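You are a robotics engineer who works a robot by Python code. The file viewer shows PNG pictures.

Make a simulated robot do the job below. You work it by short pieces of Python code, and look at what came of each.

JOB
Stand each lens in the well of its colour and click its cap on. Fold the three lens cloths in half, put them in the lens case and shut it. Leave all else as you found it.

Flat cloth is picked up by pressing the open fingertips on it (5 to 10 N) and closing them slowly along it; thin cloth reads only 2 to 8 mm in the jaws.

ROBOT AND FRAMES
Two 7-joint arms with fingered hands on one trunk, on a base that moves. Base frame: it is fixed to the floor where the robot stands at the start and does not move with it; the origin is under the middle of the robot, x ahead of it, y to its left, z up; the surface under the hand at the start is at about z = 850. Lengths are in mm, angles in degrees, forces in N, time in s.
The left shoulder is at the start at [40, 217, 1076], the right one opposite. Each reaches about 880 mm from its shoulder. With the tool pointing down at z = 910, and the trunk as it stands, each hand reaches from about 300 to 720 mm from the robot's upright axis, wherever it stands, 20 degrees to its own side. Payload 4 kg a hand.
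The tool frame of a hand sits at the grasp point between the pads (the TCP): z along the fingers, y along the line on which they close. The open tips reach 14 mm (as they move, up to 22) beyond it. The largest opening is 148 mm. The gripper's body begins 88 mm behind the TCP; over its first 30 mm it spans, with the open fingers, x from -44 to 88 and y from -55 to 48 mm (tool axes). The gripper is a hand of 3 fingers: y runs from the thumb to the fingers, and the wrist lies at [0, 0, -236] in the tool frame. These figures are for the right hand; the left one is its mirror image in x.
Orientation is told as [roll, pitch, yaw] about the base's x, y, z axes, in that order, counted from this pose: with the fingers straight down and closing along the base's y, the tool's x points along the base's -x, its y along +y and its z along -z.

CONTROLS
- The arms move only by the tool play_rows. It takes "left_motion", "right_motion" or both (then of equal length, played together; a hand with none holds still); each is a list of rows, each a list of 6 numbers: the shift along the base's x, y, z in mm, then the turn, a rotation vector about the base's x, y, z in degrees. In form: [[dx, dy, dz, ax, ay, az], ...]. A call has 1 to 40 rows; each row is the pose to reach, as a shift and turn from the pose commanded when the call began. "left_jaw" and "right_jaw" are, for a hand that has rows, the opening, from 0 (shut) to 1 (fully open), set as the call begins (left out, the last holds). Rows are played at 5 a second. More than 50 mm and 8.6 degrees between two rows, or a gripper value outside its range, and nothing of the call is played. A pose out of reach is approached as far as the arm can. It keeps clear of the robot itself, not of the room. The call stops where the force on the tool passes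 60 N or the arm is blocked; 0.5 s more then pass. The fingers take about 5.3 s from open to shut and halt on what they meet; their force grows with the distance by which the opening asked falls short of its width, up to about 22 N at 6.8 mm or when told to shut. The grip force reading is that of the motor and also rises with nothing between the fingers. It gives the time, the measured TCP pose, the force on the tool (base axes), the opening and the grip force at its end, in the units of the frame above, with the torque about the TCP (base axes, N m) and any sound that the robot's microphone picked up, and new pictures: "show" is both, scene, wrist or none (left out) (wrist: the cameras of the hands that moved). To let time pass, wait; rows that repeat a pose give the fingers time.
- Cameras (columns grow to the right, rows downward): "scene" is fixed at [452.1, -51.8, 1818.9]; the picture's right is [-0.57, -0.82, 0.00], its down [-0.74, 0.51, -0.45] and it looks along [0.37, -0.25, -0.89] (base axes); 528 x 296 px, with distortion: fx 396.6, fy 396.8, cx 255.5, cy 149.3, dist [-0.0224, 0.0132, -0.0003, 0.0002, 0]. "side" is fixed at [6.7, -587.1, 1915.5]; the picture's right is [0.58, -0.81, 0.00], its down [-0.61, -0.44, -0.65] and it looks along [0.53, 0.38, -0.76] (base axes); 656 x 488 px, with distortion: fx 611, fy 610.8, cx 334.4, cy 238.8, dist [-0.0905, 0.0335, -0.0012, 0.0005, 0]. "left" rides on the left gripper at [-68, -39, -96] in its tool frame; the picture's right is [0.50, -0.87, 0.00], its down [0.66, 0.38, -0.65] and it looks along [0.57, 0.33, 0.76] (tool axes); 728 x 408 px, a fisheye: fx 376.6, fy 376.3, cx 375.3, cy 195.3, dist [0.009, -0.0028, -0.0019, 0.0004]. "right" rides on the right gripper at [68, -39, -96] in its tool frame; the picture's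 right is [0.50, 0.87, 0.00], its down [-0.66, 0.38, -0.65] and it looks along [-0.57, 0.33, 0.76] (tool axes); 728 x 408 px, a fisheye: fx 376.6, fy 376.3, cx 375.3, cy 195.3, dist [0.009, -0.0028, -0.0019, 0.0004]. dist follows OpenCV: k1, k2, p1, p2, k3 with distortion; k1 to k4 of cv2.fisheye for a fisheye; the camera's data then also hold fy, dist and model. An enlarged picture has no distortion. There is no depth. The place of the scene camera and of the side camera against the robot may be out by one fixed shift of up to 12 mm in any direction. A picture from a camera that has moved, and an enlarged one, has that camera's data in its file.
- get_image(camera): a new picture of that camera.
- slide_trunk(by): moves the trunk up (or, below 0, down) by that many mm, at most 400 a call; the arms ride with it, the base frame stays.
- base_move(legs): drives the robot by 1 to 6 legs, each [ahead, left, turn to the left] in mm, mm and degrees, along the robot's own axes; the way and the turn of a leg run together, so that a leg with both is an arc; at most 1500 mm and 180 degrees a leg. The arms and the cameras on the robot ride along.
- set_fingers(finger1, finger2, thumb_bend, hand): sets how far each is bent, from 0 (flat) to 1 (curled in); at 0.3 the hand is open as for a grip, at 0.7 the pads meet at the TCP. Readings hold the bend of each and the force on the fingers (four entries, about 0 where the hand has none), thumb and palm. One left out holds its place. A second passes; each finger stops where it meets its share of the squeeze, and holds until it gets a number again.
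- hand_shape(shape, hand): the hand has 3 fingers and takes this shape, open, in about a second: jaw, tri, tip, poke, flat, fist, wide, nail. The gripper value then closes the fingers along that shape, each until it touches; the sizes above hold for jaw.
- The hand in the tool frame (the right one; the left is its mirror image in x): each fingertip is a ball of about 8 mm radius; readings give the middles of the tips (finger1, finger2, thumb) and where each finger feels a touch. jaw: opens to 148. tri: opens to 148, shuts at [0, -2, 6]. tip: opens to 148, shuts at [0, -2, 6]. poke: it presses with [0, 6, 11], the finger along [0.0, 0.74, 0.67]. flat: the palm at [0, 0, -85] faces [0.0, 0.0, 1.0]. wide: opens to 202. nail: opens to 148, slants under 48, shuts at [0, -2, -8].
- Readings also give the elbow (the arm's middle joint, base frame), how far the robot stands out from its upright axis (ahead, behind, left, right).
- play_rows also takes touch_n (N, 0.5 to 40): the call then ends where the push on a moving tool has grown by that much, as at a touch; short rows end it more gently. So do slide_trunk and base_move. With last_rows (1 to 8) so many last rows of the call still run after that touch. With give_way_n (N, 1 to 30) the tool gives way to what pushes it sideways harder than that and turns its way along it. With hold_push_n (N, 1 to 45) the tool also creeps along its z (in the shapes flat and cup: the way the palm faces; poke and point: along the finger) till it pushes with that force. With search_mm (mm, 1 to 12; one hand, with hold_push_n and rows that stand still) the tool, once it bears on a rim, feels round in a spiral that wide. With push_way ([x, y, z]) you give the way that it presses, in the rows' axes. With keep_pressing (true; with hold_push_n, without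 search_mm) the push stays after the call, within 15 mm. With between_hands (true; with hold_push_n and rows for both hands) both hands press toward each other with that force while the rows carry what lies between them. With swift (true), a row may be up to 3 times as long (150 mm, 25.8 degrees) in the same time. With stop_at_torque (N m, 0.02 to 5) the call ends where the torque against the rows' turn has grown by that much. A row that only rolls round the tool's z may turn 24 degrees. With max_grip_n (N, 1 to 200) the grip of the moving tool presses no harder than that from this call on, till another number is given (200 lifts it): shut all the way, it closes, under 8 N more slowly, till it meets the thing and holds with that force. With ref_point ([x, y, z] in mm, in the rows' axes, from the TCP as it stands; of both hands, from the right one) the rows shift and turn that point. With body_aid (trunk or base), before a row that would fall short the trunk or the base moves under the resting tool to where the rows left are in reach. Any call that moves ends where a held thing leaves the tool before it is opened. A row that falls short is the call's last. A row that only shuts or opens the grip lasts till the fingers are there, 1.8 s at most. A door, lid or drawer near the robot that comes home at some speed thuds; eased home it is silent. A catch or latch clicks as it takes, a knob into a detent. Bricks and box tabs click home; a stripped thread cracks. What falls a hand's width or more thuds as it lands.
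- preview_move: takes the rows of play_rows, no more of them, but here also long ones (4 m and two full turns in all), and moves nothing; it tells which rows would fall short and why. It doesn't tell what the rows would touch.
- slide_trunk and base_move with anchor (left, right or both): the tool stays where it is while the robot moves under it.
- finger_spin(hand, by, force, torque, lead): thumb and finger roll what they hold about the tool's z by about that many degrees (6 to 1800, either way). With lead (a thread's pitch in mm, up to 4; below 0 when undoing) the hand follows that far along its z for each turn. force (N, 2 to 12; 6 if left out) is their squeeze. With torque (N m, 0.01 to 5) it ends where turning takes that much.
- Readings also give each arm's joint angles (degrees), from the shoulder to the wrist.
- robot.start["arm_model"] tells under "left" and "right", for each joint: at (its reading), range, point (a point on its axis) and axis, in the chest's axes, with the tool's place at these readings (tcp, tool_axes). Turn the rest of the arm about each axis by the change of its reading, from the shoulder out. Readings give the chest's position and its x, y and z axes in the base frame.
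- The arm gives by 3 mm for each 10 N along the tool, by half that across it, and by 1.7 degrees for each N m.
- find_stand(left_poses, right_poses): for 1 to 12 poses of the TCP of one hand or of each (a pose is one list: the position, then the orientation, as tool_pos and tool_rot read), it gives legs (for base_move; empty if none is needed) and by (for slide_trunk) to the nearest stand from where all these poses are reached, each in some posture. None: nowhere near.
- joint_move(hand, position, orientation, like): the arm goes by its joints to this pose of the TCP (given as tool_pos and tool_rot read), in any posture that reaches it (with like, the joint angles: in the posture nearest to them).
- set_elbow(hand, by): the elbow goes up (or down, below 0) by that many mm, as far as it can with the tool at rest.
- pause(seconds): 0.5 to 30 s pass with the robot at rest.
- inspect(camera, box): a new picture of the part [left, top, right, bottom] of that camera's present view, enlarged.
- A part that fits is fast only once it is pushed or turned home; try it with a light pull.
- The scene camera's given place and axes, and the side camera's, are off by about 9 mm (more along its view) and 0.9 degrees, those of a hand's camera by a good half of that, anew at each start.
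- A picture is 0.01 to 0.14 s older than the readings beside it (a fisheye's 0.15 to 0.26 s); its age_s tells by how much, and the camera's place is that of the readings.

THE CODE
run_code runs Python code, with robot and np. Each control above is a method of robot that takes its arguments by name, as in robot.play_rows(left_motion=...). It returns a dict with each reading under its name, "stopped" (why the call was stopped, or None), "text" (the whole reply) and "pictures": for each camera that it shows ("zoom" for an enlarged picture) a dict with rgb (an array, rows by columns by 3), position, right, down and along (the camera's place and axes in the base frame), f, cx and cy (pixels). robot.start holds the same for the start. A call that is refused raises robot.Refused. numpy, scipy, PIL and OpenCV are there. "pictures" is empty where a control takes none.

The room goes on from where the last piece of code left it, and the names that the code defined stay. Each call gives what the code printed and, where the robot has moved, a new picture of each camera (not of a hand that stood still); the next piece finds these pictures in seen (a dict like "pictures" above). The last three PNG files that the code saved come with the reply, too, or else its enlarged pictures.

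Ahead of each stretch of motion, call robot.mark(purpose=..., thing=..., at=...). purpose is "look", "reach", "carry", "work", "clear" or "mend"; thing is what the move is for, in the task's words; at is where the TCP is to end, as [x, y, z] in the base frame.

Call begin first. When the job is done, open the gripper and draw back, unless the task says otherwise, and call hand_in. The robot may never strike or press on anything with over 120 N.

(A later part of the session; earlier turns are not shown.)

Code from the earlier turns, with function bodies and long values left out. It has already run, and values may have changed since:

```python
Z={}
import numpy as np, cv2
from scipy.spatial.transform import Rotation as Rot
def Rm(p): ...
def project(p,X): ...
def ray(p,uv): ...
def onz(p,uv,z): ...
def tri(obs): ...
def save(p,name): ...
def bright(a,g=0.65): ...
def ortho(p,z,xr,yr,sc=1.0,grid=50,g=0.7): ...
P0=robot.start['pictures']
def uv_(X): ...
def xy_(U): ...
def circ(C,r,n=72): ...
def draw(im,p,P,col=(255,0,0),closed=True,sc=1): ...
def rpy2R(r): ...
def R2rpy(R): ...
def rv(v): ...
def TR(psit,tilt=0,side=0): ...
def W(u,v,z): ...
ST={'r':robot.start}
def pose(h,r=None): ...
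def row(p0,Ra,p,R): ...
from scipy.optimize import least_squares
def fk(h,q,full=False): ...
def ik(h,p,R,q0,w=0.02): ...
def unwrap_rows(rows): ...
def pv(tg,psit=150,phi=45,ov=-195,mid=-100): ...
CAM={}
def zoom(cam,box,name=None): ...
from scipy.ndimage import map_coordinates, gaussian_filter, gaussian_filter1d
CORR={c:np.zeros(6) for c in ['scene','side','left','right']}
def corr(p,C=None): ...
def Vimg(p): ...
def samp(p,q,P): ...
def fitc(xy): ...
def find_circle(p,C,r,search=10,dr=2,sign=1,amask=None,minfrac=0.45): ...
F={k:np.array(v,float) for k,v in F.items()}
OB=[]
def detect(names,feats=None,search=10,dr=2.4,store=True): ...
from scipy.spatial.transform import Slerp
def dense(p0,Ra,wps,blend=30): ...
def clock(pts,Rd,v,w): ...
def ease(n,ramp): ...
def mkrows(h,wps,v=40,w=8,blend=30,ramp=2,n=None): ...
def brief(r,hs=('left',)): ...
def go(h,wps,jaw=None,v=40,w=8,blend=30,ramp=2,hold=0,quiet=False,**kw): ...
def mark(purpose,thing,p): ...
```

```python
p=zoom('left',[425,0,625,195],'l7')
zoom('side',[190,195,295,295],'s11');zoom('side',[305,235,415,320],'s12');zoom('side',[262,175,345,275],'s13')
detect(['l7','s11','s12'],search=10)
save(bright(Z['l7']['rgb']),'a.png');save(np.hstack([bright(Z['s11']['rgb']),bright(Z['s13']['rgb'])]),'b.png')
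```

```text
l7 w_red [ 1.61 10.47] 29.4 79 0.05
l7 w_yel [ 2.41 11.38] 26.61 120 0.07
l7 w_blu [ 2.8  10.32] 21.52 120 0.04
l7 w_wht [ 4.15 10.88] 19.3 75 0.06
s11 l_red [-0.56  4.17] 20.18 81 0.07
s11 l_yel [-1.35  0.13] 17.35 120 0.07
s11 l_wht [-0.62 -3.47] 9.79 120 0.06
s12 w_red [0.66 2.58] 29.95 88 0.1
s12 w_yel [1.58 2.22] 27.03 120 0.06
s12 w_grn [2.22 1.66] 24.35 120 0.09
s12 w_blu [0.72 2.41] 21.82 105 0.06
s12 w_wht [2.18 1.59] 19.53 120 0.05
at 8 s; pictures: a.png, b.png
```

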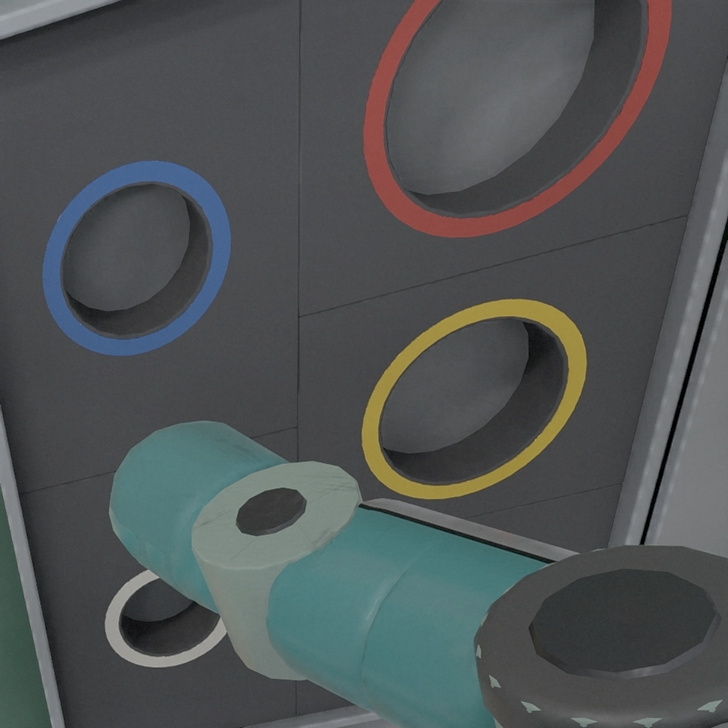

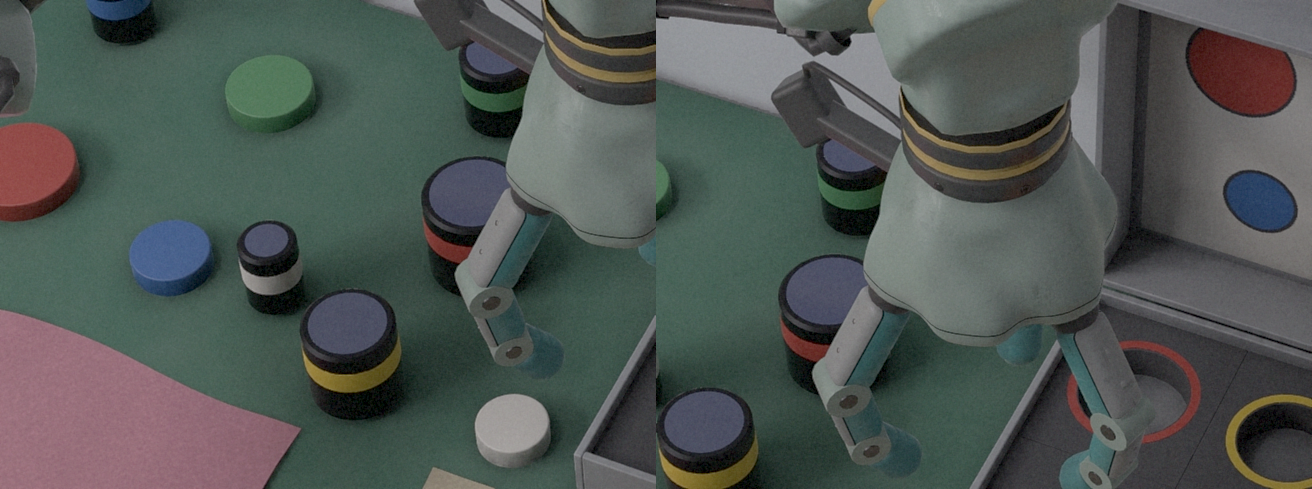

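```python
PT=[]  # point observations: (name, pic, uv)
PF={}
def addpt(name,lst):
    for n,uv in lst: PT.append((name,n,np.array(uv,float)))
    PF[name]=tri([(corr(Z[n]),uv) for n,uv in lst])[0]
addpt('t_pink_fl',[('r4',(533,502)),('s6',(184,123)),('l2',(51,363))])
addpt('t_pink_fr',[('s6',(416,218)),('l2',(291,199)),])
addpt('t_beige_fl',[('s6',(474,238)),('l2',(361,144))])
addpt('t_beige_bl',[('r1',(285,174)),('s1',(376,393)),('r6',(326,183))])
addpt('t_pink_br',[('r1',(415,196)),('s1',(287,367)),('r6',(510,150))])
addpt('t_beige_br',[('c2',(469,175)),('r2',(248,91))])
addpt('t_or_bl',[('c2',(500,133)),('r2',(97,66)),('s5',(311,404))])
addpt('t_corner_bl',[('l1',(104,339)),('s10',(151,39))])
addpt('t_corner_fl',[('r4',(586,501)),('s6',(137,121)),('l2',(33,389))])
addpt('lid_tr_in',[('c3',(253,42)),('s4',(444,89)),('r3',(152,478))])
addpt('lid_tl_in',[('c2',(178,109)),('s3',(136,97))])
addpt('lid_tl_out',[('c2',(148,81)),('s3',(166,55))])
addpt('lid_tr_out',[('c3',(228,26)),('s4',(452,53))])
addpt('case_fl',[('c2',(337,288)),('r2',(675,277)),('s9',(155,296)),('r6',(186,283))])
addpt('case_fr',[('c3',(350,207)),('s4',(328,436)),('r3',(264,91))])
addpt('case_br',[('c3',(247,129)),('s4',(374,249))])
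addpt('div_f',[('c2',(474,127)),('r2',(125,165)),('s5',(297,327))])
addpt('div_b',[('c2',(368,33)),('r2',(91,412)),('s5',(393,100))])
addpt('wall1',[('c5',(390,31)),('s8',(603,271))]);addpt('wall2',[('c5',(413,52)),('s8',(607,367))])
ZT={'z':850.,'sd':4.}
DP={}
def BA(verbose=True):
    cams=list(CORR);fk_=[k for k in F if any(o['f']==k for o in OB)];pk=list(PF)
    hp=sorted({Z[o['pic']]['cam']+str(np.round(Z[o['pic']]['position'])) for o in OB if Z[o['pic']]['cam'] in('left','right')}|{Z[n]['cam']+str(np.round(Z[n]['position'])) for _,n,_ in PT if Z[n]['cam'] in('left','right')})
    pics=sorted({o['pic'] for o in OB}|{n for _,n,_ in PT})
    key={n:(hp.index(Z[n]['cam']+str(np.round(Z[n]['position']))) if Z[n]['cam'] in('left','right') else None) for n in pics}
    x0=np.r_[np.concatenate([CORR[c] for c in cams]),np.concatenate([F[k] for k in fk_]),np.concatenate([PF[k] for k in pk]),ZT.get('est',850.),879.,np.zeros(6*len(hp))]
    def un(x):
        C={c:x[6*i:6*i+6] for i,c in enumerate(cams)};j=24
        f={k:x[j+4*i:j+4*i+4] for i,k in enumerate(fk_)};j+=4*len(fk_)
        pf={k:x[j+3*i:j+3*i+3] for i,k in enumerate(pk)};j+=3*len(pk)
        return C,f,pf,x[j],x[j+1],x[j+2:].reshape(-1,6)
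    def res(x,info=None):
        C,f,pf,zt,zw,dp=un(x);out=[]
        Q={n:corr(Z[n],{Z[n]['cam']:C[Z[n]['cam']]+(dp[key[n]] if key[n] is not None else 0)}) for n in pics}
        for o in OB:
            q=Q[o['pic']];X=f[o['f']];d=ray(q,o['uv'])[0];w=X[:3]-q['position'];e=w-d*(w@d)
            sd=0.12+0.15*(o['n']<100)+0.0002*np.linalg.norm(w)
            er=o['rr']*abs(w[2])-X[3]
            out+=[e/sd,[er/0.1]]
            if info is not None: info.append((o['pic'],o['f'],e.round(2),round(er,2)))
        for k,n,uv in PT:
            q=Q[n];d=ray(q,uv)[0];w=pf[k]-q['position'];e=w-d*(w@d);out.append(e/1.2)
            if info is not None and np.linalg.norm(e)>2: info.append((n,k,e.round(1)))
        for k in pk:
            if k.startswith('t_'): out.append([(pf[k][2]-zt-(0 if 'corner' in k else 1))/1.0])
        for k in fk_:
            if k.startswith('w_'): out.append([(f[k][2]-zw)/0.15])
        out.append([(zt-ZT['z'])/ZT['sd']])
        for c in cams:
            s=(0.6,7) if c in('scene','side') else (0.4,3.5)
            out+=[C[c][:3]/s[0],C[c][3:]/s[1]]
        out+=[(dp[:,:3]/0.06).ravel(),(dp[:,3:]/0.4).ravel()]
        return np.concatenate(out)
    s=least_squares(res,x0,loss='soft_l1',f_scale=2,x_scale='jac',max_nfev=25)
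    C,f,pf,zt,zw,dp=un(s.x);CORR.update({c:v.copy() for c,v in C.items()});F.update({k:v.copy() for k,v in f.items()});PF.update({k:v.copy() for k,v in pf.items()});ZT['est']=zt
    sd=np.sqrt(np.diag(np.linalg.pinv(s.jac.T@s.jac)));Cs,fs,_,zs,_,_=un(sd)
    print('cost',round(s.cost,1),'n',len(s.fun),'table',round(zt,2),'+-',round(zs,2),'wells z',round(zw,2))
    for c in cams: print(c,CORR[c].round(2),Cs[c].round(2))
    for k in fk_: print(k,uv_(F[k][:3])[0].round(2),round(F[k][3],2),fs[k][:3].round(2))
    if verbose:
        info=[];res(s.x,info)
        for i in info:
            if np.linalg.norm(i[2])>0.45 or (len(i)>3 and abs(i[3])>0.15): print(i)
        for k in pk: print(k,uv_(PF[k])[0].round(1))
        for a,b in zip(hp,dp): print(a,b.round(2))
import time;t=time.time();BA();print(time.time()-t)
```

```text
cost 78.5 n 450 table 853.04 +- 2.43 wells z 877.36
scene [-0.13 -0.27 -0.09 -3.65  1.56 -5.41] [0.19 0.26 0.15 4.6  3.22 2.79]
side [ 0.05 -0.04  0.36 -1.25 -1.74 -7.98] [0.1  0.17 0.11 3.75 2.56 3.03]
left [-0.01 -0.12  0.43 -0.57 -1.48 -1.93] [0.12 0.13 0.12 0.98 1.66 1.77]
right [-0.06  0.19  0.22  1.66 -0.05 -8.66] [0.1  0.11 0.1  1.23 1.62 1.92]
w_red [ 663.94 -232.73  877.39] 30.26 [0.95 1.02 2.44]
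w_yel [ 663.93 -307.03  877.33] 27.3 [0.94 1.03 2.44]
w_grn [ 663.76 -375.4   877.39] 24.61 [0.97 1.06 2.44]
w_blu [ 582.84 -247.59  877.36] 22.02 [0.79 0.91 2.44]
w_wht [ 582.77 -354.74  877.35] 19.73 [0.81 0.96 2.43]
l_red [644.31 -91.21 904.2 ] 20.26 [0.99 1.11 2.49]
l_yel [557.38 -72.18 899.41] 17.39 [0.95 1.17 2.5 ]
l_grn [733.59 -57.84 898.93] 14.68 [1.22 1.26 2.56]
l_wht [589.32 -11.98 893.92] 9.75 [0.86 1.18 2.47]
l_blu [713.52 144.89 897.24] 12.17 [1.76 2.65 3.27]
('s1', 'l_grn', array([ 0.38, -0.02,  0.25]), np.float64(-0.0))
('r6', 'l_red', array([0.01, 0.03, 0.09]), np.float64(-0.2))
('r6', 'l_yel', array([ 0.02, -0.06, -0.1 ]), np.float64(-0.2))
('l5', 'w_red', array([-0.14,  0.06, -0.03]), np.float64(0.17))
('l6', 'w_red', array([-0.18,  0.08, -0.03]), np.float64(0.26))
('l6', 'l_grn', array([-0.09,  0.  , -0.08]), np.float64(0.25))
('l7', 'w_red', array([0.11, 0.02, 0.06]), np.float64(-0.23))
t_pink_fl [275.7 190.9 853.9]
t_pink_fr [277.8 -56.9 853.8]
t_beige_fl [ 281.8 -112.6  853.4]
t_beige_bl [ 529.5 -124.5  854.4]
t_pink_br [525.5 -60.1 854.3]
t_beige_br [ 519.6 -372.5  854.6]
t_or_bl [ 524.9 -429.3  854.7]
t_corner_bl [775.1 230.7 855.2]
t_corner_fl [261.7 232.6 852.7]
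lid_tr_in [ 729.3 -704.8 1051. ]
lid_tl_in [ 726.  -193.  1054.6]
lid_tl_out [ 768.  -192.  1048.1]
lid_tr_out [ 768.2 -705.4 1046.4]
case_fl [ 539.3 -192.   885.7]
case_fr [ 541.7 -703.3  884.4]
case_br [ 708.9 -704.8  886.8]
div_f [ 547.  -410.   881.7]
div_b [ 703.5 -409.6  883.3]
wall1 [ 778.9 -116.9 1138.9]
wall2 [ 783.6 -115.4 1084.9]
left[ 458. -486. 1180.] [-0.02  0.07 -0.07  0.11 -0.16  1.03]
left[ 519.  -26. 1180.] [ 0.06  0.02  0.05  0.45 -0.78 -0.93]
left[ 565.  -38. 1118.] [-0.04 -0.09  0.01 -0.91  4.48 -0.14]
right[ 118. -610. 1208.] [ 0.01  0.03 -0.04  0.06  0.09 -0.3 ]
right[ 296. -310. 1208.] [-0.02 -0.    0.04  0.01 -0.05  0.22]
9.271642923355103
at 8 s; pictures: none, as the robot has not moved
```

```python
print(Z['l7']['age_s'],Z['l7']['position'])
r=robot.pause(seconds=0.5);ST['r']=r;brief(r)
p=zoom('left',[425,0,625,195],'l7');print(p['age_s'],p['position'])
detect(['l7'],search=8)
BA()
```

```text
0.224 [ 565.3  -38.4 1117.9]
left t 9.0 uvz [ 524.3 -233.6 1021.5] rot [0.2, -0.1, 117.3] F [-0.4, -0.2, -0.9] T [0.03, -0.06, 0.0] w 66.1 grip 0.1
  tips [[-35.6, 20.0, 6.8], [34.5, 20.0, 6.3], [0.6, -41.4, 6.5]] ff [0.1, 0.0, 0.1, 0.1, 0.0, 0.1] q [121.0, 61.6, -96.4, 107.8, -118.1, 132.9, 58.2]
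   left_mean force : [-0.3, -0.22, -0.89]
   right_mean force : [0.16, 0.42, -0.23]
0.236 [ 565.3  -38.5 1117.9]
l7 w_red [-0.5  4.5] 29.54 79 0.05
l7 w_yel [-0.6   6.04] 26.73 120 0.06
l7 w_blu [1.2  4.98] 21.59 120 0.04
l7 w_wht [1.04 7.02] 19.37 72 0.06
cost 58.0 n 450 table 847.29 +- 2.37 wells z 869.58
scene [-0.29 -0.52 -0.37 -4.68  0.98 -5.63] [0.19 0.26 0.15 4.71 3.22 2.71]
side [-0.02 -0.11  0.11 -2.34 -1.76 -9.25] [0.1  0.17 0.1  3.76 2.58 2.97]
left [-0.03  0.26  0.3  -3.19 -3.93  0.14] [0.11 0.12 0.12 0.87 1.57 1.73]
right [ 0.05  0.37  0.01  2.19 -1.95 -4.19] [0.1  0.11 0.1  1.18 1.62 1.81]
w_red [ 666.8  -228.57  869.59] 30.53 [0.84 0.69 2.37]
w_yel [ 667.22 -303.41  869.53] 27.54 [0.84 0.73 2.37]
w_grn [ 667.47 -372.27  869.59] 24.84 [0.88 0.8  2.37]
w_blu [ 585.13 -244.    869.62] 22.2 [0.68 0.6  2.37]
w_wht [ 585.77 -351.87  869.59] 19.9 [0.71 0.7  2.36]
l_red [646.35 -86.08 896.49] 20.44 [0.88 0.79 2.42]
l_yel [558.44 -67.66 892.09] 17.53 [0.83 0.95 2.43]
l_grn [736.35 -51.77 890.76] 14.82 [1.12 0.92 2.49]
l_wht [590.09  -7.32 886.65] 9.84 [0.7  0.94 2.41]
l_blu [713.85 150.79 890.71] 12.28 [1.6  2.51 3.2 ]
('s1', 'l_grn', array([0.26, 0.22, 0.33]), np.float64(-0.01))
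('r6', 'l_red', array([ 0.05, -0.02,  0.05]), np.float64(-0.19))
('r6', 'l_yel', array([-0.01, -0.07, -0.15]), np.float64(-0.2))
('l5', 'w_red', array([-0.12,  0.06, -0.01]), np.float64(0.27))
('l5', 'w_yel', array([0.01, 0.05, 0.06]), np.float64(0.18))
('l6', 'w_red', array([-0.16,  0.09, -0.01]), np.float64(0.37))
('l6', 'l_grn', array([-0.04, -0.03, -0.11]), np.float64(0.33))
('l7', 'w_red', array([0.21, 0.06, 0.1 ]), np.float64(-0.26))
('l7', 'w_yel', array([-0.01, -0.07,  0.03]), np.float64(-0.16))
t_pink_fl [272.8 194.  848.2]
t_pink_fr [275.9 -55.  848.2]
t_beige_fl [ 280.2 -111.   847.8]
t_beige_bl [ 529.3 -121.5  848.5]
t_pink_br [525.  -56.9 848.3]
t_beige_br [ 521.6 -369.9  848.6]
t_or_bl [ 527.  -427.1  848.6]
t_corner_bl [775.6 237.8 847.4]
t_corner_fl [258.6 235.7 847. ]
lid_tr_in [ 735.5 -703.6 1044.5]
lid_tl_in [ 729.  -188.4 1048.5]
lid_tl_out [ 771.4 -187.1 1041.9]
lid_tr_out [ 774.5 -704.  1040. ]
case_fl [ 540.8 -188.2  878.4]
case_fr [ 546.5 -703.2  876.6]
case_br [ 715.2 -704.   878.3]
div_f [ 549.9 -407.7  874.3]
div_b [ 707.9 -406.5  875.4]
wall1 [ 781.9 -111.5 1133.4]
wall2 [ 786.9 -109.8 1078.6]
left[ 458. -486. 1180.] [ 0.01  0.   -0.03 -0.07 -0.82  1.58]
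left[ 519.  -26. 1180.] [-0.01  0.01  0.01  0.04 -0.03 -0.09]
left[ 565.  -38. 1118.] [-0.   -0.01  0.03 -0.01  0.78 -0.98]
right[ 118. -610. 1208.] [ 0.02 -0.02 -0.02 -0.03  0.11 -0.18]
right[ 296. -310. 1208.] [-0.02  0.03  0.02  0.06 -0.13  0.13]
at 9 s; pictures: scene, side, 055_zoom.png
```

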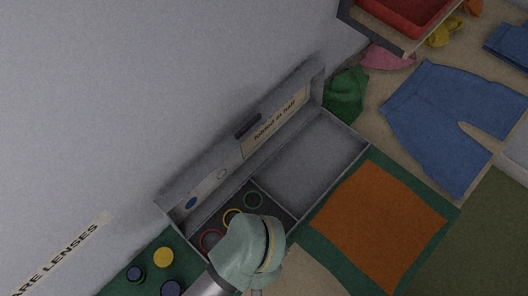

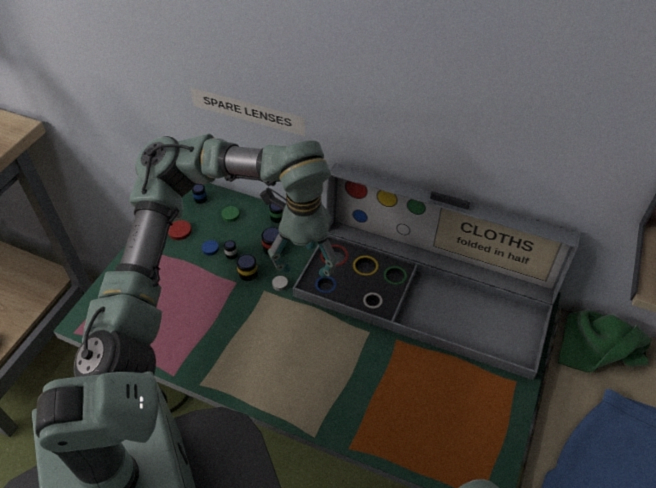

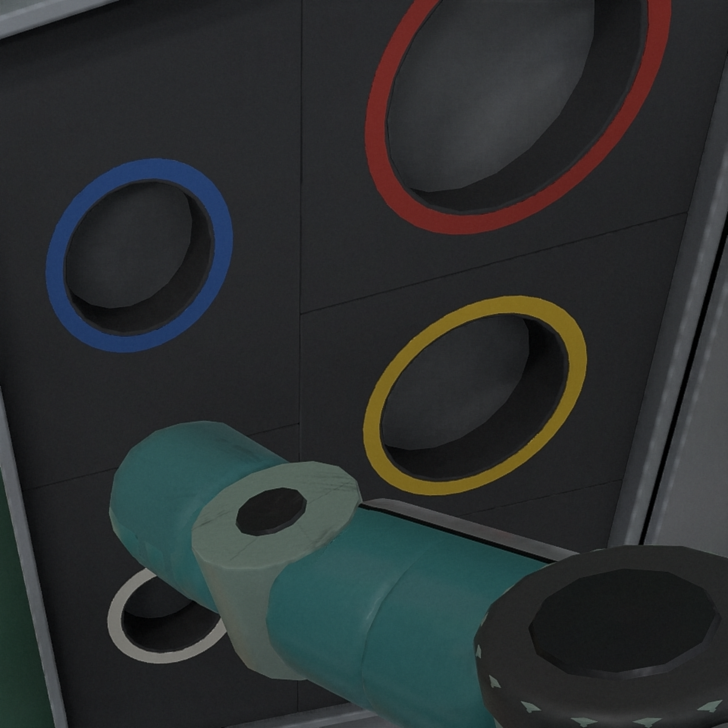

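```python
r=go('left',[(W(625,-95,975),TR(150))],hold=2)
seenL=robot.get_image(camera='left')['pictures']['left'];seenL['cam']='left';Z['lf1']=seenL
q=corr(seenL)
for k in F: print(k,project(q,F[k][:3])[0].round())
```

```text
left t 11.0 uvz [625.2 -94.5 974.5] rot [-0.2, -0.2, 162.3] F [-0.8, -0.7, -0.3] T [0.11, -0.15, 0.01] w 66.1 grip 0.1
  tips [[-35.6, 20.0, 6.8], [34.5, 20.0, 6.3], [0.6, -41.4, 6.5]] ff [0.0, 0.0, 0.1, 0.0, 0.0, 0.1] q [121.5, 78.7, -102.2, 96.7, -134.4, 138.2, 69.8]
   left_mean force : [-0.45, -0.2, -0.41]
   right_mean force : [0.21, 0.43, -0.16]
   left joints allow a turn about the tool's z of : [250.0, -120.0]
w_red [340. 241.]
w_yel [305. 289.]
w_grn [282. 320.]
w_blu [236. 216.]
w_wht [211. 286.]
l_red [426. 100.]
l_yel [284. -17.]
l_grn [578. 126.]
l_wht [412. -97.]
l_blu [ 734. -132.]
at 11 s; pictures: scene, left, side
```

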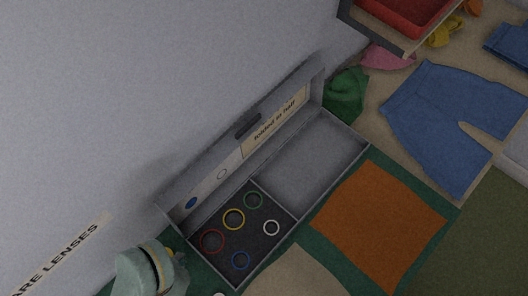

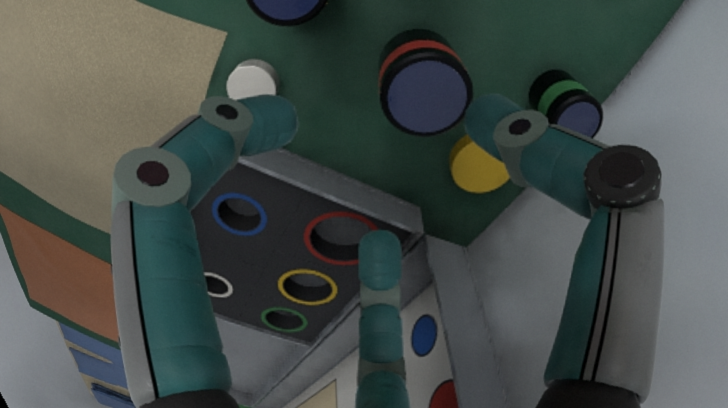

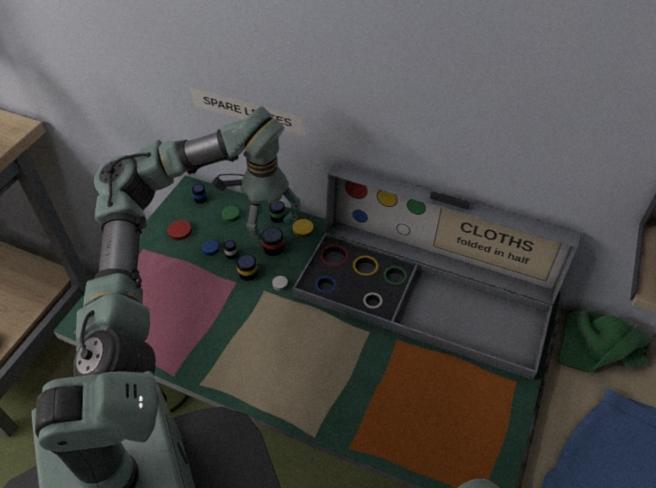

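```python
zoom('left',[195,180,385,345],'l8');zoom('left',[365,20,515,200],'l9');zoom('left',[515,55,615,155],'l10');zoom('left',[215,0,335,120],'l11')
zoom('side',[215,180,325,295],'s14')
detect(['l8','l9','l10','s14'],search=8)
BA()
save(np.hstack([bright(Z['l9']['rgb']),bright(Z['l11']['rgb'])]),'a.png');save(bright(Z['l8']['rgb']),'b.png');save(bright(Z['s14']['rgb']),'c.png')
```

```text
l8 w_red [1.18 1.92] 30.4 90 0.09
l8 w_yel [1.58 1.92] 27.54 120 0.14
l8 w_grn [2.16 1.8 ] 24.85 112 0.13
l8 w_blu [1.54 2.11] 22.07 120 0.07
l8 w_wht [1.72 2.16] 19.97 73 0.07
l9 l_red [0.18 1.04] 20.25 120 0.04
l10 l_grn [-0.59  0.87] 14.69 75 0.05
s14 w_red [-0.18  0.02] 30.47 104 0.12
s14 w_blu [0.07 0.24] 22.19 120 0.1
s14 l_red [ 0.04 -0.01] 20.53 111 0.11
s14 l_yel [0.06 0.03] 17.59 119 0.09
s14 l_grn [-0.42 -0.44] 14.87 98 0.1
s14 l_wht [0.15 0.15] 9.9 120 0.09
s14 l_blu [-0.07  0.12] 12.25 103 0.1
cost 71.3 n 512 table 846.32 +- 2.38 wells z 868.5
scene [-0.27 -0.43 -0.43 -6.84  0.59 -6.66] [0.18 0.24 0.14 4.38 3.13 2.62]
side [-3.000e-02  1.000e-02  5.000e-02 -4.670e+00 -2.230e+00 -1.136e+01] [0.09 0.16 0.09 3.58 2.38 2.88]
left [ 0.07  0.23  0.39 -3.1  -3.64  0.09] [0.07 0.1  0.1  0.66 1.51 1.71]
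right [ 0.1   0.31 -0.01  2.39 -1.81 -4.21] [0.09 0.1  0.08 1.13 1.62 1.83]
w_red [ 667.82 -228.59  868.49] 30.61 [0.62 0.51 2.34]
w_yel [ 668.26 -303.63  868.48] 27.64 [0.65 0.56 2.34]
w_grn [ 668.61 -372.64  868.56] 24.93 [0.72 0.65 2.33]
w_blu [ 585.98 -243.98  868.45] 22.26 [0.49 0.44 2.33]
w_wht [ 586.57 -352.17  868.53] 19.98 [0.58 0.57 2.33]
l_red [646.95 -85.89 895.41] 20.5 [0.6  0.48 2.35]
l_yel [558.98 -67.42 891.04] 17.6 [0.63 0.72 2.38]
l_grn [737.44 -51.46 889.37] 14.87 [0.84 0.64 2.4 ]
l_wht [590.52  -7.16 885.66] 9.88 [0.52 0.67 2.37]
l_blu [714.97 151.56 889.29] 12.32 [1.35 2.11 2.98]
('c1', 'l_red', array([-0.46, -0.08, -0.11]), np.float64(0.01))
('r6', 'l_red', array([ 0.05, -0.02,  0.05]), np.float64(-0.17))
('r6', 'l_yel', array([-0.01, -0.07, -0.17]), np.float64(-0.2))
('l5', 'w_red', array([-0.13,  0.1 ,  0.04]), np.float64(0.33))
('l5', 'w_yel', array([0.04, 0.03, 0.07]), np.float64(0.2))
('l6', 'w_red', array([-0.17,  0.13,  0.04]), np.float64(0.43))
('l6', 'l_grn', array([-0.19,  0.02, -0.14]), np.float64(0.37))
('l7', 'w_red', array([0.06, 0.01, 0.03]), np.float64(-0.22))
t_pink_fl [272.7 194.4 847.2]
t_pink_fr [275.6 -54.8 847.3]
t_beige_fl [ 279.8 -111.   846.9]
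t_beige_bl [ 529.7 -121.5  847.5]
t_pink_br [525.3 -56.8 847.3]
t_beige_br [ 522.2 -370.3  847.6]
t_or_bl [ 527.7 -427.7  847.6]
t_corner_bl [776.4 238.  846.4]
t_corner_fl [258.5 236.1 845.9]
lid_tr_in [ 736.9 -704.7 1044.3]
lid_tl_in [ 730.3 -188.  1047.7]
lid_tl_out [ 772.7 -186.7 1041.1]
lid_tr_out [ 776.3 -705.1 1039.6]
case_fl [ 541.3 -188.2  877.4]
case_fr [ 547.3 -704.5  875.9]
case_br [ 716.6 -705.3  877.5]
div_f [ 550.7 -408.2  873.3]
div_b [ 709.  -406.9  874.4]
wall1 [ 783.2 -110.8 1132.7]
wall2 [ 788.2 -109.2 1077.9]
left[ 458. -486. 1180.] [ 0.02  0.03 -0.07 -0.01 -0.96  1.4 ]
left[ 519.  -26. 1180.] [-0.02  0.04 -0.01 -0.02  0.03  0.06]
left[ 565.  -38. 1118.] [ 0.01  0.02  0.02  0.27  0.39 -0.99]
left[ 577.   98. 1071.] [-0.01 -0.11  0.06 -0.27  0.19 -0.13]
right[ 118. -610. 1208.] [ 0.01 -0.02 -0.02 -0.03  0.13 -0.19]
right[ 296. -310. 1208.] [-0.01  0.02  0.02  0.06 -0.15  0.14]
at 11 s; pictures: a.png, b.png, c.png
```

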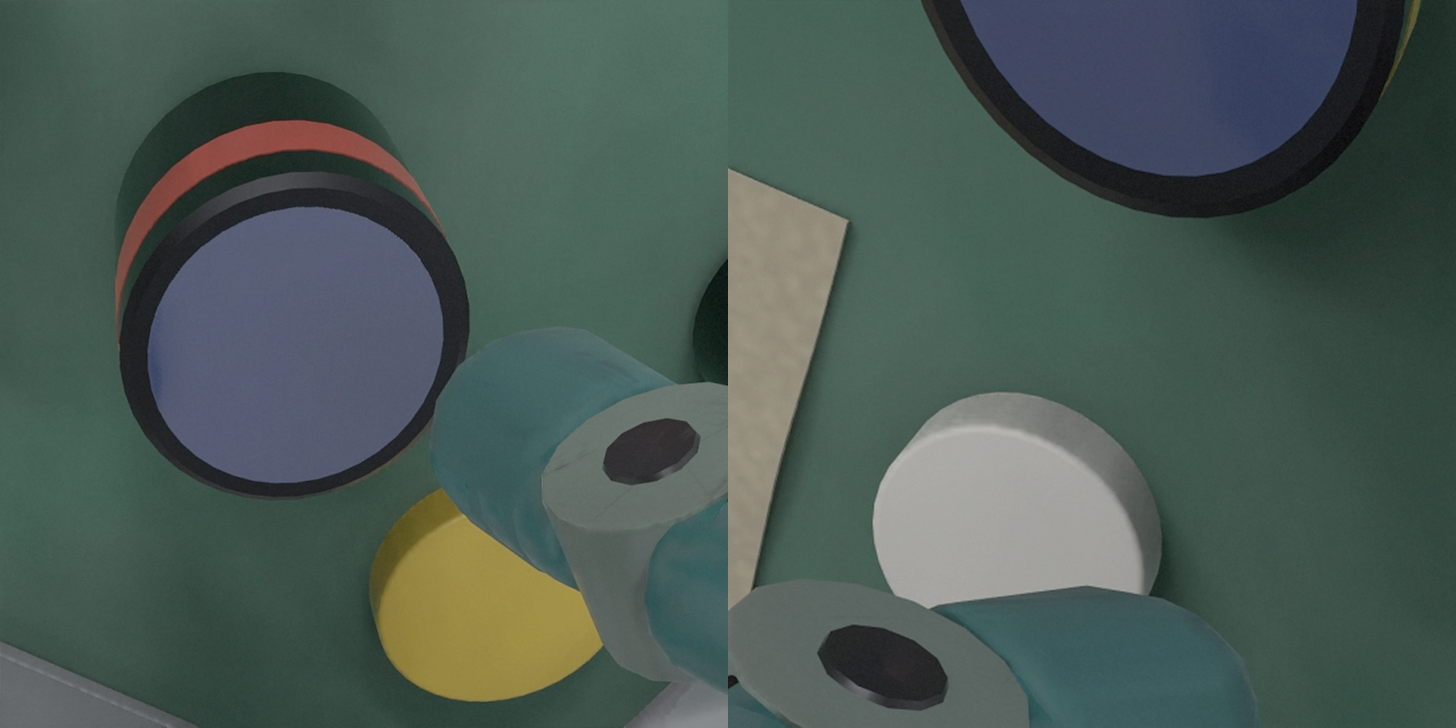

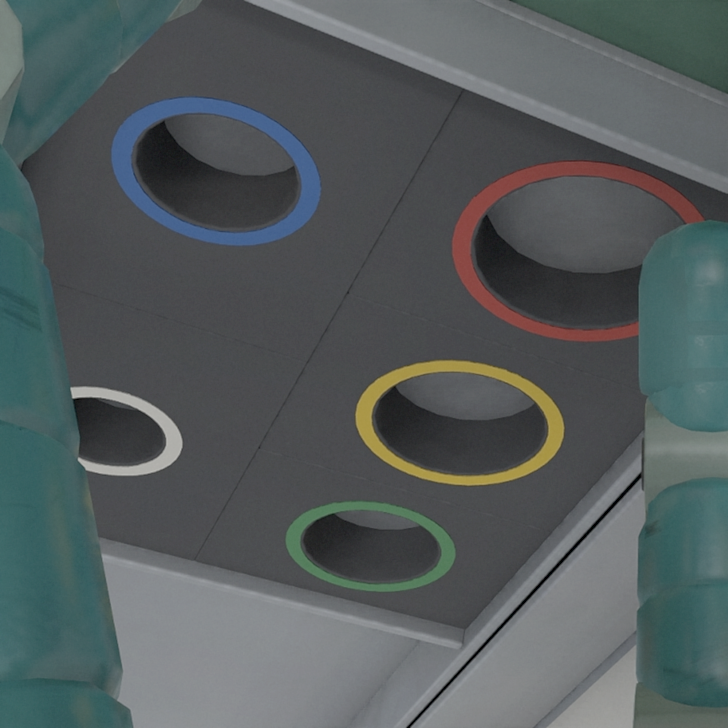

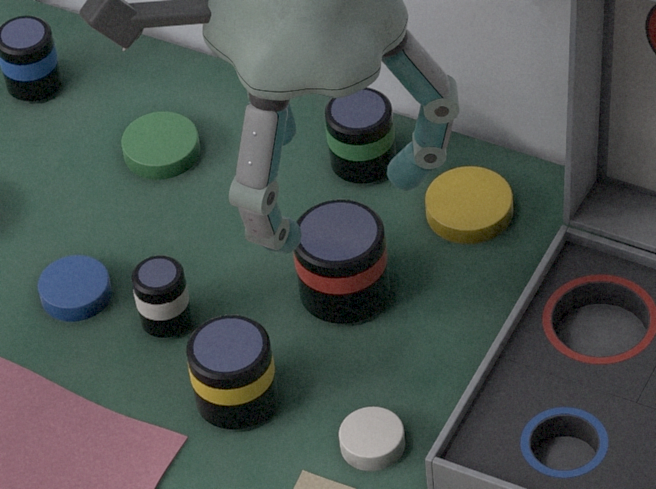

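```python
def toolcam(p,h='left',r=None):
    "corrected camera expressed in the tool frame"
    q=corr(p);t,R=pose(h,r);q=dict(q);q['position']=R.T@(q['position']-t)
    for k in('right','down','along'): q[k]=R.T@q[k]
    return q
def onplane(q,uv,n,d):
    o=q['position'];v=ray(q,uv)[0];n=np.array(n,float);return o+v*(d-o@n)/(v@n)
qt=toolcam(Z['lf1']);print(qt['position'])
for w in (10,12): print('thumb knuckle',onplane(qt,(622,172),[1,0,0],-w).round(1),'distal',onplane(qt,(520,127),[1,0,0],-w).round(1))
def sphere_outline(q,C,r):
    d=C-q['position'];L=np.linalg.norm(d);d/=L;a=np.cross(d,[0.3,0.2,1]);a/=np.linalg.norm(a);b=np.cross(d,a);t=np.linspace(0,2*np.pi,48,endpoint=False)
    return C-d*r*r/L+r*np.sqrt(1-r*r/L/L)*(np.outer(np.cos(t),a)+np.outer(np.sin(t),b))
p=zoom('left',[190,60,570,320],'l12');q=toolcam(p);im=bright(p['rgb']).copy()
for t in ST['r']['left_fingertips']: draw(im,q,sphere_outline(q,np.array(t,float),8))
save(im,'a.png')
p=zoom('side',[235,180,315,245],'s15');q=toolcam(p);im=bright(p['rgb']).copy()
for t in ST['r']['left_fingertips']: draw(im,q,sphere_outline(q,np.array(t,float),8))
save(im,'b.png')
```

```text
[-72.30627427 -36.37538756 -94.07317176]
thumb knuckle [-10.  -61.7 -39.2] distal [-10.  -46.6  -9.3]
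thumb knuckle [-12.  -60.9 -40.9] distal [-12.  -46.2 -12.1]
at 11 s; pictures: a.png, b.png
```

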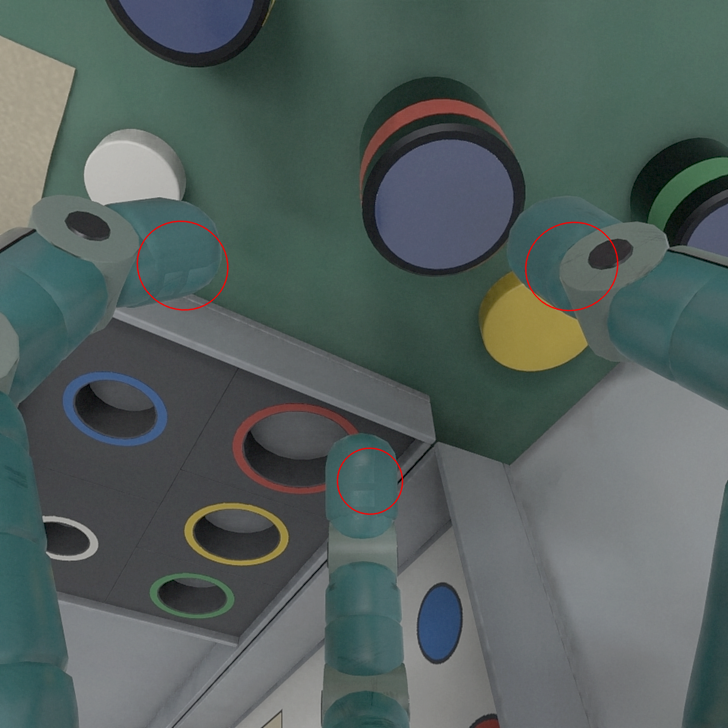

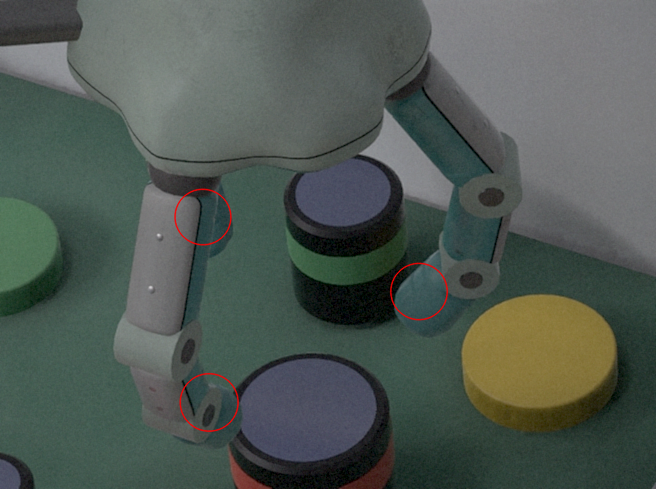

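```python
def rel(p,t,rot):
    R=rpy2R(rot);M=Rm(p);print((R.T@(np.array(p['position'])-np.array(t))).round(2),(M@R).round(4).tolist())
rel(P0['left'],[452.5,14.5,1083.7],[0.1,0,0])
rel(Z['l5'],[421.8,-416.2,1083.6],[0.1,0.1,-31.6])
rel(Z['l7'],W(524.3,-233.6,1021.5),[0.2,-0.1,117.3])
rel(Z['l9'],ST['r']['left_tool_pos'],ST['r']['left_tool_rot'])
rel(Z['lf1'],ST['r']['left_tool_pos'],ST['r']['left_tool_rot'])
rel(P0['right'],[363.2,-269.8,1111.7],[0.1,0.1,0])
rel(Z['r6'],[196.5,-611.2,1111.5],[0.1,0.2,-31.7])
print(ST['r']['text'])
def fkb(h,r):
    p,R=fk(h,r[h+'_joint angles']);A=np.array(r['chest axes']).T
    return np.array(r['chest position'])+A@p,np.array(r['chest position'])+A.T@p
print(fkb('left',ST['r']),fkb('left',robot.start))
```

```text
[-66.6  -40.13 -96.57] [[0.4996, -0.8663, 0.0009], [0.6561, 0.3776, -0.6533], [0.5656, 0.3271, 0.7571]]
[-67.5  -40.74 -96.49] [[0.5005, -0.8657, 0.002], [0.6556, 0.3775, -0.6541], [0.5655, 0.3287, 0.7565]]
[-67.24 -37.74 -96.42] [[0.5003, -0.8659, -0.0007], [0.6552, 0.3791, -0.6534], [0.5661, 0.3264, 0.757]]
[-68.42 -37.71 -96.53] [[0.5007, -0.8656, -0.002], [0.6547, 0.3803, -0.6533], [0.5663, 0.3258, 0.7571]]
[-68.42 -37.71 -96.53] [[0.5007, -0.8656, -0.002], [0.6547, 0.3803, -0.6533], [0.5663, 0.3258, 0.7571]]
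[ 67.77 -40.03 -96.25] [[0.4997, 0.8662, -0.0005], [-0.6544, 0.377, -0.6554], [-0.5675, 0.3279, 0.7553]]
[ 67.28 -39.88 -96.34] [[0.5002, 0.866, -0.0014], [-0.6544, 0.3769, -0.6554], [-0.5671, 0.3288, 0.7552]]
time: 11.0
left_tool_pos: [630.9, 42.0, 974.5]
left_tool_rot: [-0.2, -0.2, 162.3]
left_contact_force: [-0.8, -0.7, -0.3]
left_mean force: [-0.45, -0.2, -0.41]
left_ft_torque: [0.11, -0.15, 0.01]
left_gripper_width: 66.1
left_finger_force: 0.1
left_shape: jaw
left_bend: [0.52, 0.52, 0.52]
left_finger forces: [0.0, 0.0, 0.1, 0.0, 0.0, 0.1]
left_fingertips: [[-35.6, 20.0, 6.8], [34.5, 20.0, 6.3], [0.6, -41.4, 6.5]]
left_joint angles: [121.5, 78.7, -102.2, 96.7, -134.4, 138.2, 69.8]
left_elbow: [437.0, 225.0, 1123.0]
right_tool_pos: [197.3, -609.9, 1111.9]
right_tool_rot: [0.1, 0.1, -31.7]
right_contact_force: [0.4, 0.5, 0.0]
right_mean force: [0.21, 0.43, -0.16]
right_ft_torque: [-0.08, 0.07, 0.01]
right_gripper_width: 147.9
right_finger_force: 0.1
right_shape: jaw
right_bend: [0.3, 0.3, 0.3]
right_finger forces: [0.1, 0.0, 0.0, 0.1, 0.1, 0.0]
right_fingertips: [[70.8, 41.0, 6.7], [-71.4, 41.9, 5.7], [-0.3, -81.9, 6.4]]
right_joint angles: [133.9, 52.4, -94.7, 110.2, -106.2, 138.3, 100.0]
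right_elbow: [-40.0, -722.0, 1246.0]
left joints allow a turn about the tool's z of: [250.0, -120.0]
trunk travel left (down, up): [-246.0, 260.0]
robot x, y, heading: [27.9, -193.9, -31.7]
stands out: [460.0, 280.0, 630.0, 560.0]
chest position: [31.8, -192.5, 1075.6]
chest axes: [[0.8513, -0.5246, -0.0033], [0.5246, 0.8513, -0.0007], [0.0032, -0.0011, 1.0]]
(array([628.05334285,  44.87549249, 976.47619122]), array([ 88.36224397, 447.11764221, 978.76240694])) (array([ 447.81203038,   16.26917631, 1086.24616294]), array([ 447.70999571,   16.29904012, 1089.84034138]))
at 11 s; pictures: none, as the robot has not moved
```

```python
BIAS={'left':np.array([1.0,1.1,0]),'right':np.array([0.2,1.0,0]),'scene':np.zeros(3),'side':np.zeros(3)}
def corr(p,C=None):
    c=(C or CORR)[p['cam']];M=Rm(p)
    Uu,_,Vt=np.linalg.svd(M);M=Uu@Vt
    q=dict(p);q['position']=np.asarray(p['position'])+BIAS[p['cam']]+c[3:]@M
    M2=rv(c[:3]).T@M;q['right'],q['down'],q['along']=M2;return q
ZT['z']=850.5;ZT['sd']=1.0
BA(verbose=False)
L=F['l_red'][:3].copy();print(L)
g=L+[0,0,-8+6.5]
r=go('left',[(L+[0,0,30],TR(150),15),(L+[0,0,22],TR(150))],v=25,hold=2)
zoom('left',[290,60,470,240],'l13');detect(['l13'],['l_red'],search=5)
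p=zoom('left',[190,60,570,320],'l12');q=toolcam(p);im=bright(p['rgb']).copy()
for t in ST['r']['left_fingertips']: draw(im,q,sphere_outline(q,np.array(t,float),8))
save(im,'a.png')
```

```text
cost 72.5 n 512 table 849.77 +- 1.02 wells z 871.65
scene [-0.25 -0.45 -0.42 -7.88 -0.42 -8.91] [0.18 0.25 0.14 4.44 3.08 2.31]
side [ -0.02   0.     0.05  -4.97  -4.96 -12.09] [0.09 0.16 0.09 3.59 2.13 2.79]
left [ 0.07  0.22  0.39 -3.14 -1.67 -2.16] [0.07 0.1  0.1  0.66 0.91 1.05]
right [ 0.08  0.33 -0.01  2.09  0.66 -5.85] [0.09 0.1  0.08 1.13 1.07 1.37]
w_red [ 668.91 -227.68  871.65] 30.59 [0.62 0.51 1.29]
w_yel [ 669.35 -302.67  871.63] 27.62 [0.65 0.56 1.29]
w_grn [ 669.69 -371.66  871.71] 24.91 [0.71 0.64 1.29]
w_blu [ 587.12 -243.06  871.6 ] 22.25 [0.49 0.44 1.28]
w_wht [ 587.71 -351.2   871.68] 19.96 [0.58 0.56 1.28]
l_red [648.04 -85.06 898.59] 20.49 [0.6  0.48 1.29]
l_yel [560.12 -66.6  894.2 ] 17.59 [0.63 0.72 1.36]
l_grn [738.45 -50.66 892.58] 14.86 [0.84 0.64 1.35]
l_wht [591.64  -6.36 888.85] 9.88 [0.52 0.67 1.31]
l_blu [715.97 152.23 892.54] 12.31 [1.35 2.1  2.2 ]
[651.19176967  56.07725497 898.58589601]
left t 12.5 uvz [647.7 -85.1 920.4] rot [-0.1, 0.2, 162.7] F [-0.1, -0.1, 0.1] T [0.0, -0.02, 0.01] w 66.1 grip 0.0
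  tips [[-35.6, 20.0, 6.8], [34.5, 20.0, 6.3], [0.6, -41.4, 6.5]] ff [0.0, 0.1, 0.1, 0.0, 0.0, 0.1] q [112.3, 80.6, -101.0, 94.5, -129.7, 125.1, 74.3]
   left_mean force : [-0.51, -0.14, 0.05]
   right_mean force : [0.21, 0.4, -0.21]
   left joints allow a turn about the tool's z of : [250.0, -100.0]
l13 l_red [-1.52  0.52] 20.14 120 0.04
at 13 s; pictures: scene, left, side, a.png
```

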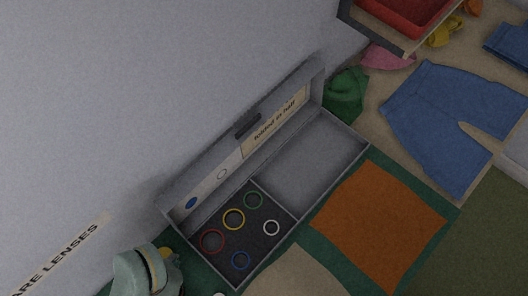

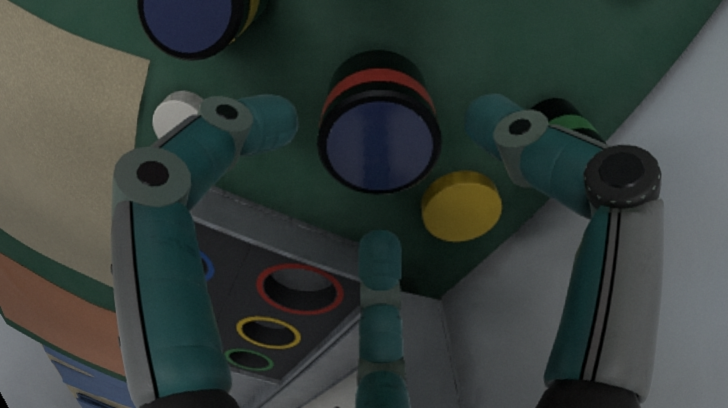

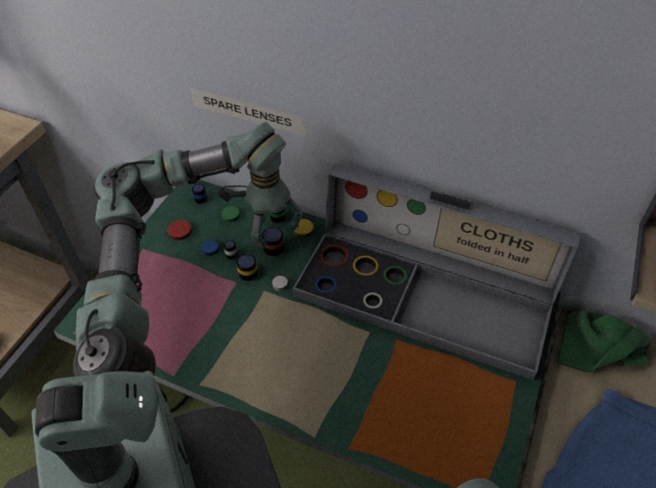

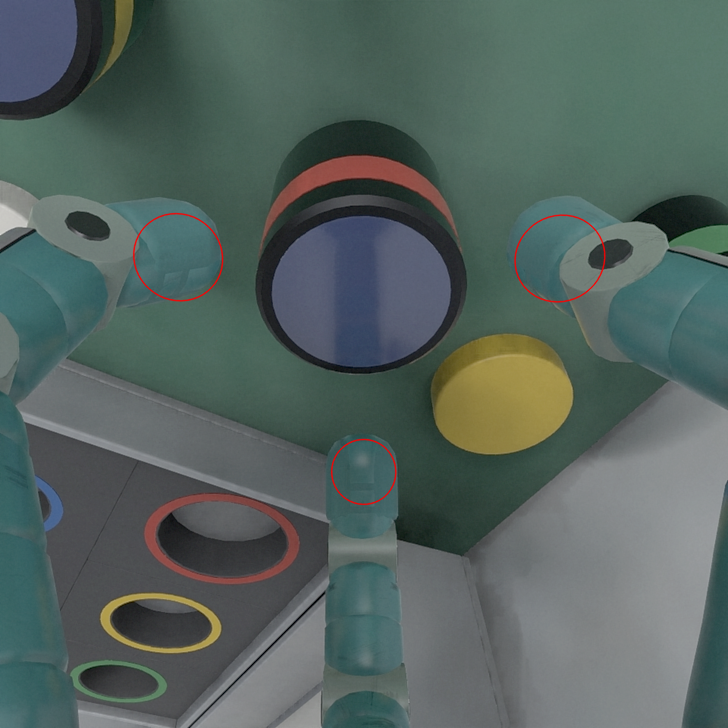

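```python
zoom('left',[215,255,355,385],'l14');detect(['l14'],['w_red','w_yel','w_grn'],search=5)
BA(verbose=False)
L=F['l_red'][:3].copy()
r=go('left',[(L+[0,0,-8.5+6.5],TR(150))],v=10,ramp=1,touch_n=5)
if not r['stopped']:
    r=robot.play_rows(left_motion=[[0]*6]*3,left_jaw=0.0,max_grip_n=20);ST['r']=r;brief(r);print(r['text'])
```

```text
l14 w_red [-1.65  1.31] 30.28 120 0.1
l14 w_yel [-1.59  1.57] 27.45 116 0.15
l14 w_grn [-1.47  1.56] 24.83 106 0.15
cost 77.7 n 534 table 849.71 +- 1.04 wells z 871.51
scene [-0.26 -0.46 -0.44 -7.75 -0.57 -9.24] [0.18 0.24 0.13 4.42 3.08 2.25]
side [ -0.02   0.     0.02  -4.92  -4.9  -12.63] [0.09 0.16 0.09 3.56 2.12 2.73]
left [ 0.11  0.23  0.37 -2.86 -1.27 -2.28] [0.06 0.1  0.1  0.63 0.9  1.03]
right [ 0.09  0.33 -0.03  1.96  0.59 -5.98] [0.09 0.1  0.08 1.13 1.06 1.38]
w_red [ 668.91 -227.72  871.47] 30.6 [0.56 0.48 1.29]
w_yel [ 669.39 -302.76  871.49] 27.64 [0.59 0.55 1.29]
w_grn [ 669.76 -371.78  871.6 ] 24.94 [0.67 0.63 1.29]
w_blu [ 587.09 -243.17  871.47] 22.26 [0.46 0.43 1.28]
w_wht [ 587.71 -351.34  871.55] 19.98 [0.55 0.56 1.28]
l_red [648.   -85.06 898.33] 20.49 [0.54 0.44 1.29]
l_yel [560.04 -66.6  893.98] 17.6 [0.61 0.69 1.36]
l_grn [738.47 -50.59 892.34] 14.87 [0.76 0.59 1.35]
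l_wht [591.51  -6.37 888.64] 9.88 [0.49 0.64 1.31]
l_blu [715.71 152.18 892.62] 12.31 [1.32 2.09 2.2 ]
left t 14.0 uvz [648.3 -84.8 896.4] rot [-0.1, 0.1, 162.2] F [0.0, -0.2, 0.3] T [0.02, 0.01, 0.01] w 66.1 grip 0.1
  tips [[-35.6, 20.0, 6.8], [34.5, 20.0, 6.3], [0.6, -41.4, 6.5]] ff [0.0, 0.1, 0.1, 0.0, 0.0, 0.0] q [108.5, 81.3, -100.8, 95.2, -127.5, 119.8, 76.9]
   left joints allow a turn about the tool's z of : [250.0, -100.0]
left t 16.4 uvz [648.3 -84.8 896.5] rot [-0.1, 0.1, 162.2] F [-0.2, -0.3, 0.3] T [0.04, -0.05, 0.01] w 45.4 grip 19.8
  tips [[-24.9, 14.2, 4.6], [25.8, 14.1, 5.0], [-0.4, -28.5, 5.2]] ff [16.3, 17.0, 0.0, 0.1, 17.3, 0.0] q [108.5, 81.3, -100.8, 95.2, -127.6, 119.8, 76.9]
   left_mean force : [-0.34, -0.11, 0.42]
   left_touch : [[-20.6, 13.1, 4.6], [22.1, 14.1, 5.4], [-0.2, -22.3, 4.6]]
   right_mean force : [0.23, 0.38, -0.24]
   left joints allow a turn about the tool's z of : [250.0, -100.0]
time: 16.4
left_tool_pos: [651.4, 56.4, 896.5]
left_tool_rot: [-0.1, 0.1, 162.2]
left_contact_force: [-0.2, -0.3, 0.3]
left_mean force: [-0.34, -0.11, 0.42]
left_ft_torque: [0.04, -0.05, 0.01]
left_gripper_width: 45.4
left_finger_force: 19.8
left_shape: jaw
left_bend: [0.59, 0.58, 0.58]
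left_finger forces: [16.3, 17.0, 0.0, 0.1, 17.3, 0.0]
left_fingertips: [[-24.9, 14.2, 4.6], [25.8, 14.1, 5.0], [-0.4, -28.5, 5.2]]
left_touch: [[-20.6, 13.1, 4.6], [22.1, 14.1, 5.4], [-0.2, -22.3, 4.6]]
left_joint angles: [108.5, 81.3, -100.8, 95.2, -127.6, 119.8, 76.9]
left_elbow: [433.0, 233.0, 1098.0]
right_tool_pos: [197.4, -609.6, 1112.0]
right_tool_rot: [0.1, 0.1, -31.7]
right_contact_force: [0.3, 0.6, -0.1]
right_mean force: [0.23, 0.38, -0.24]
right_ft_torque: [-0.1, 0.07, 0.01]
right_gripper_width: 147.9
right_finger_force: 0.1
right_shape: jaw
right_bend: [0.3, 0.3, 0.3]
right_finger forces: [0.1, 0.0, 0.1, 0.1, 0.1, 0.0]
right_fingertips: [[70.8, 41.0, 6.7], [-71.4, 41.9, 5.7], [-0.3, -81.9, 6.4]]
right_joint angles: [133.9, 52.4, -94.7, 110.2, -106.2, 138.3, 100.0]
right_elbow: [-40.0, -722.0, 1246.0]
left joints allow a turn about the tool's z of: [250.0, -100.0]
trunk travel left (down, up): [-246.0, 260.0]
robot x, y, heading: [27.9, -193.9, -31.7]
stands out: [470.0, 280.0, 640.0, 560.0]
chest position: [32.0, -192.3, 1075.6]
chest axes: [[0.8513, -0.5246, -0.0034], [0.5246, 0.8513, -0.001], [0.0034, -0.0009, 1.0]]
at 16 s; pictures: scene, left, side, 071_zoom.png
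```

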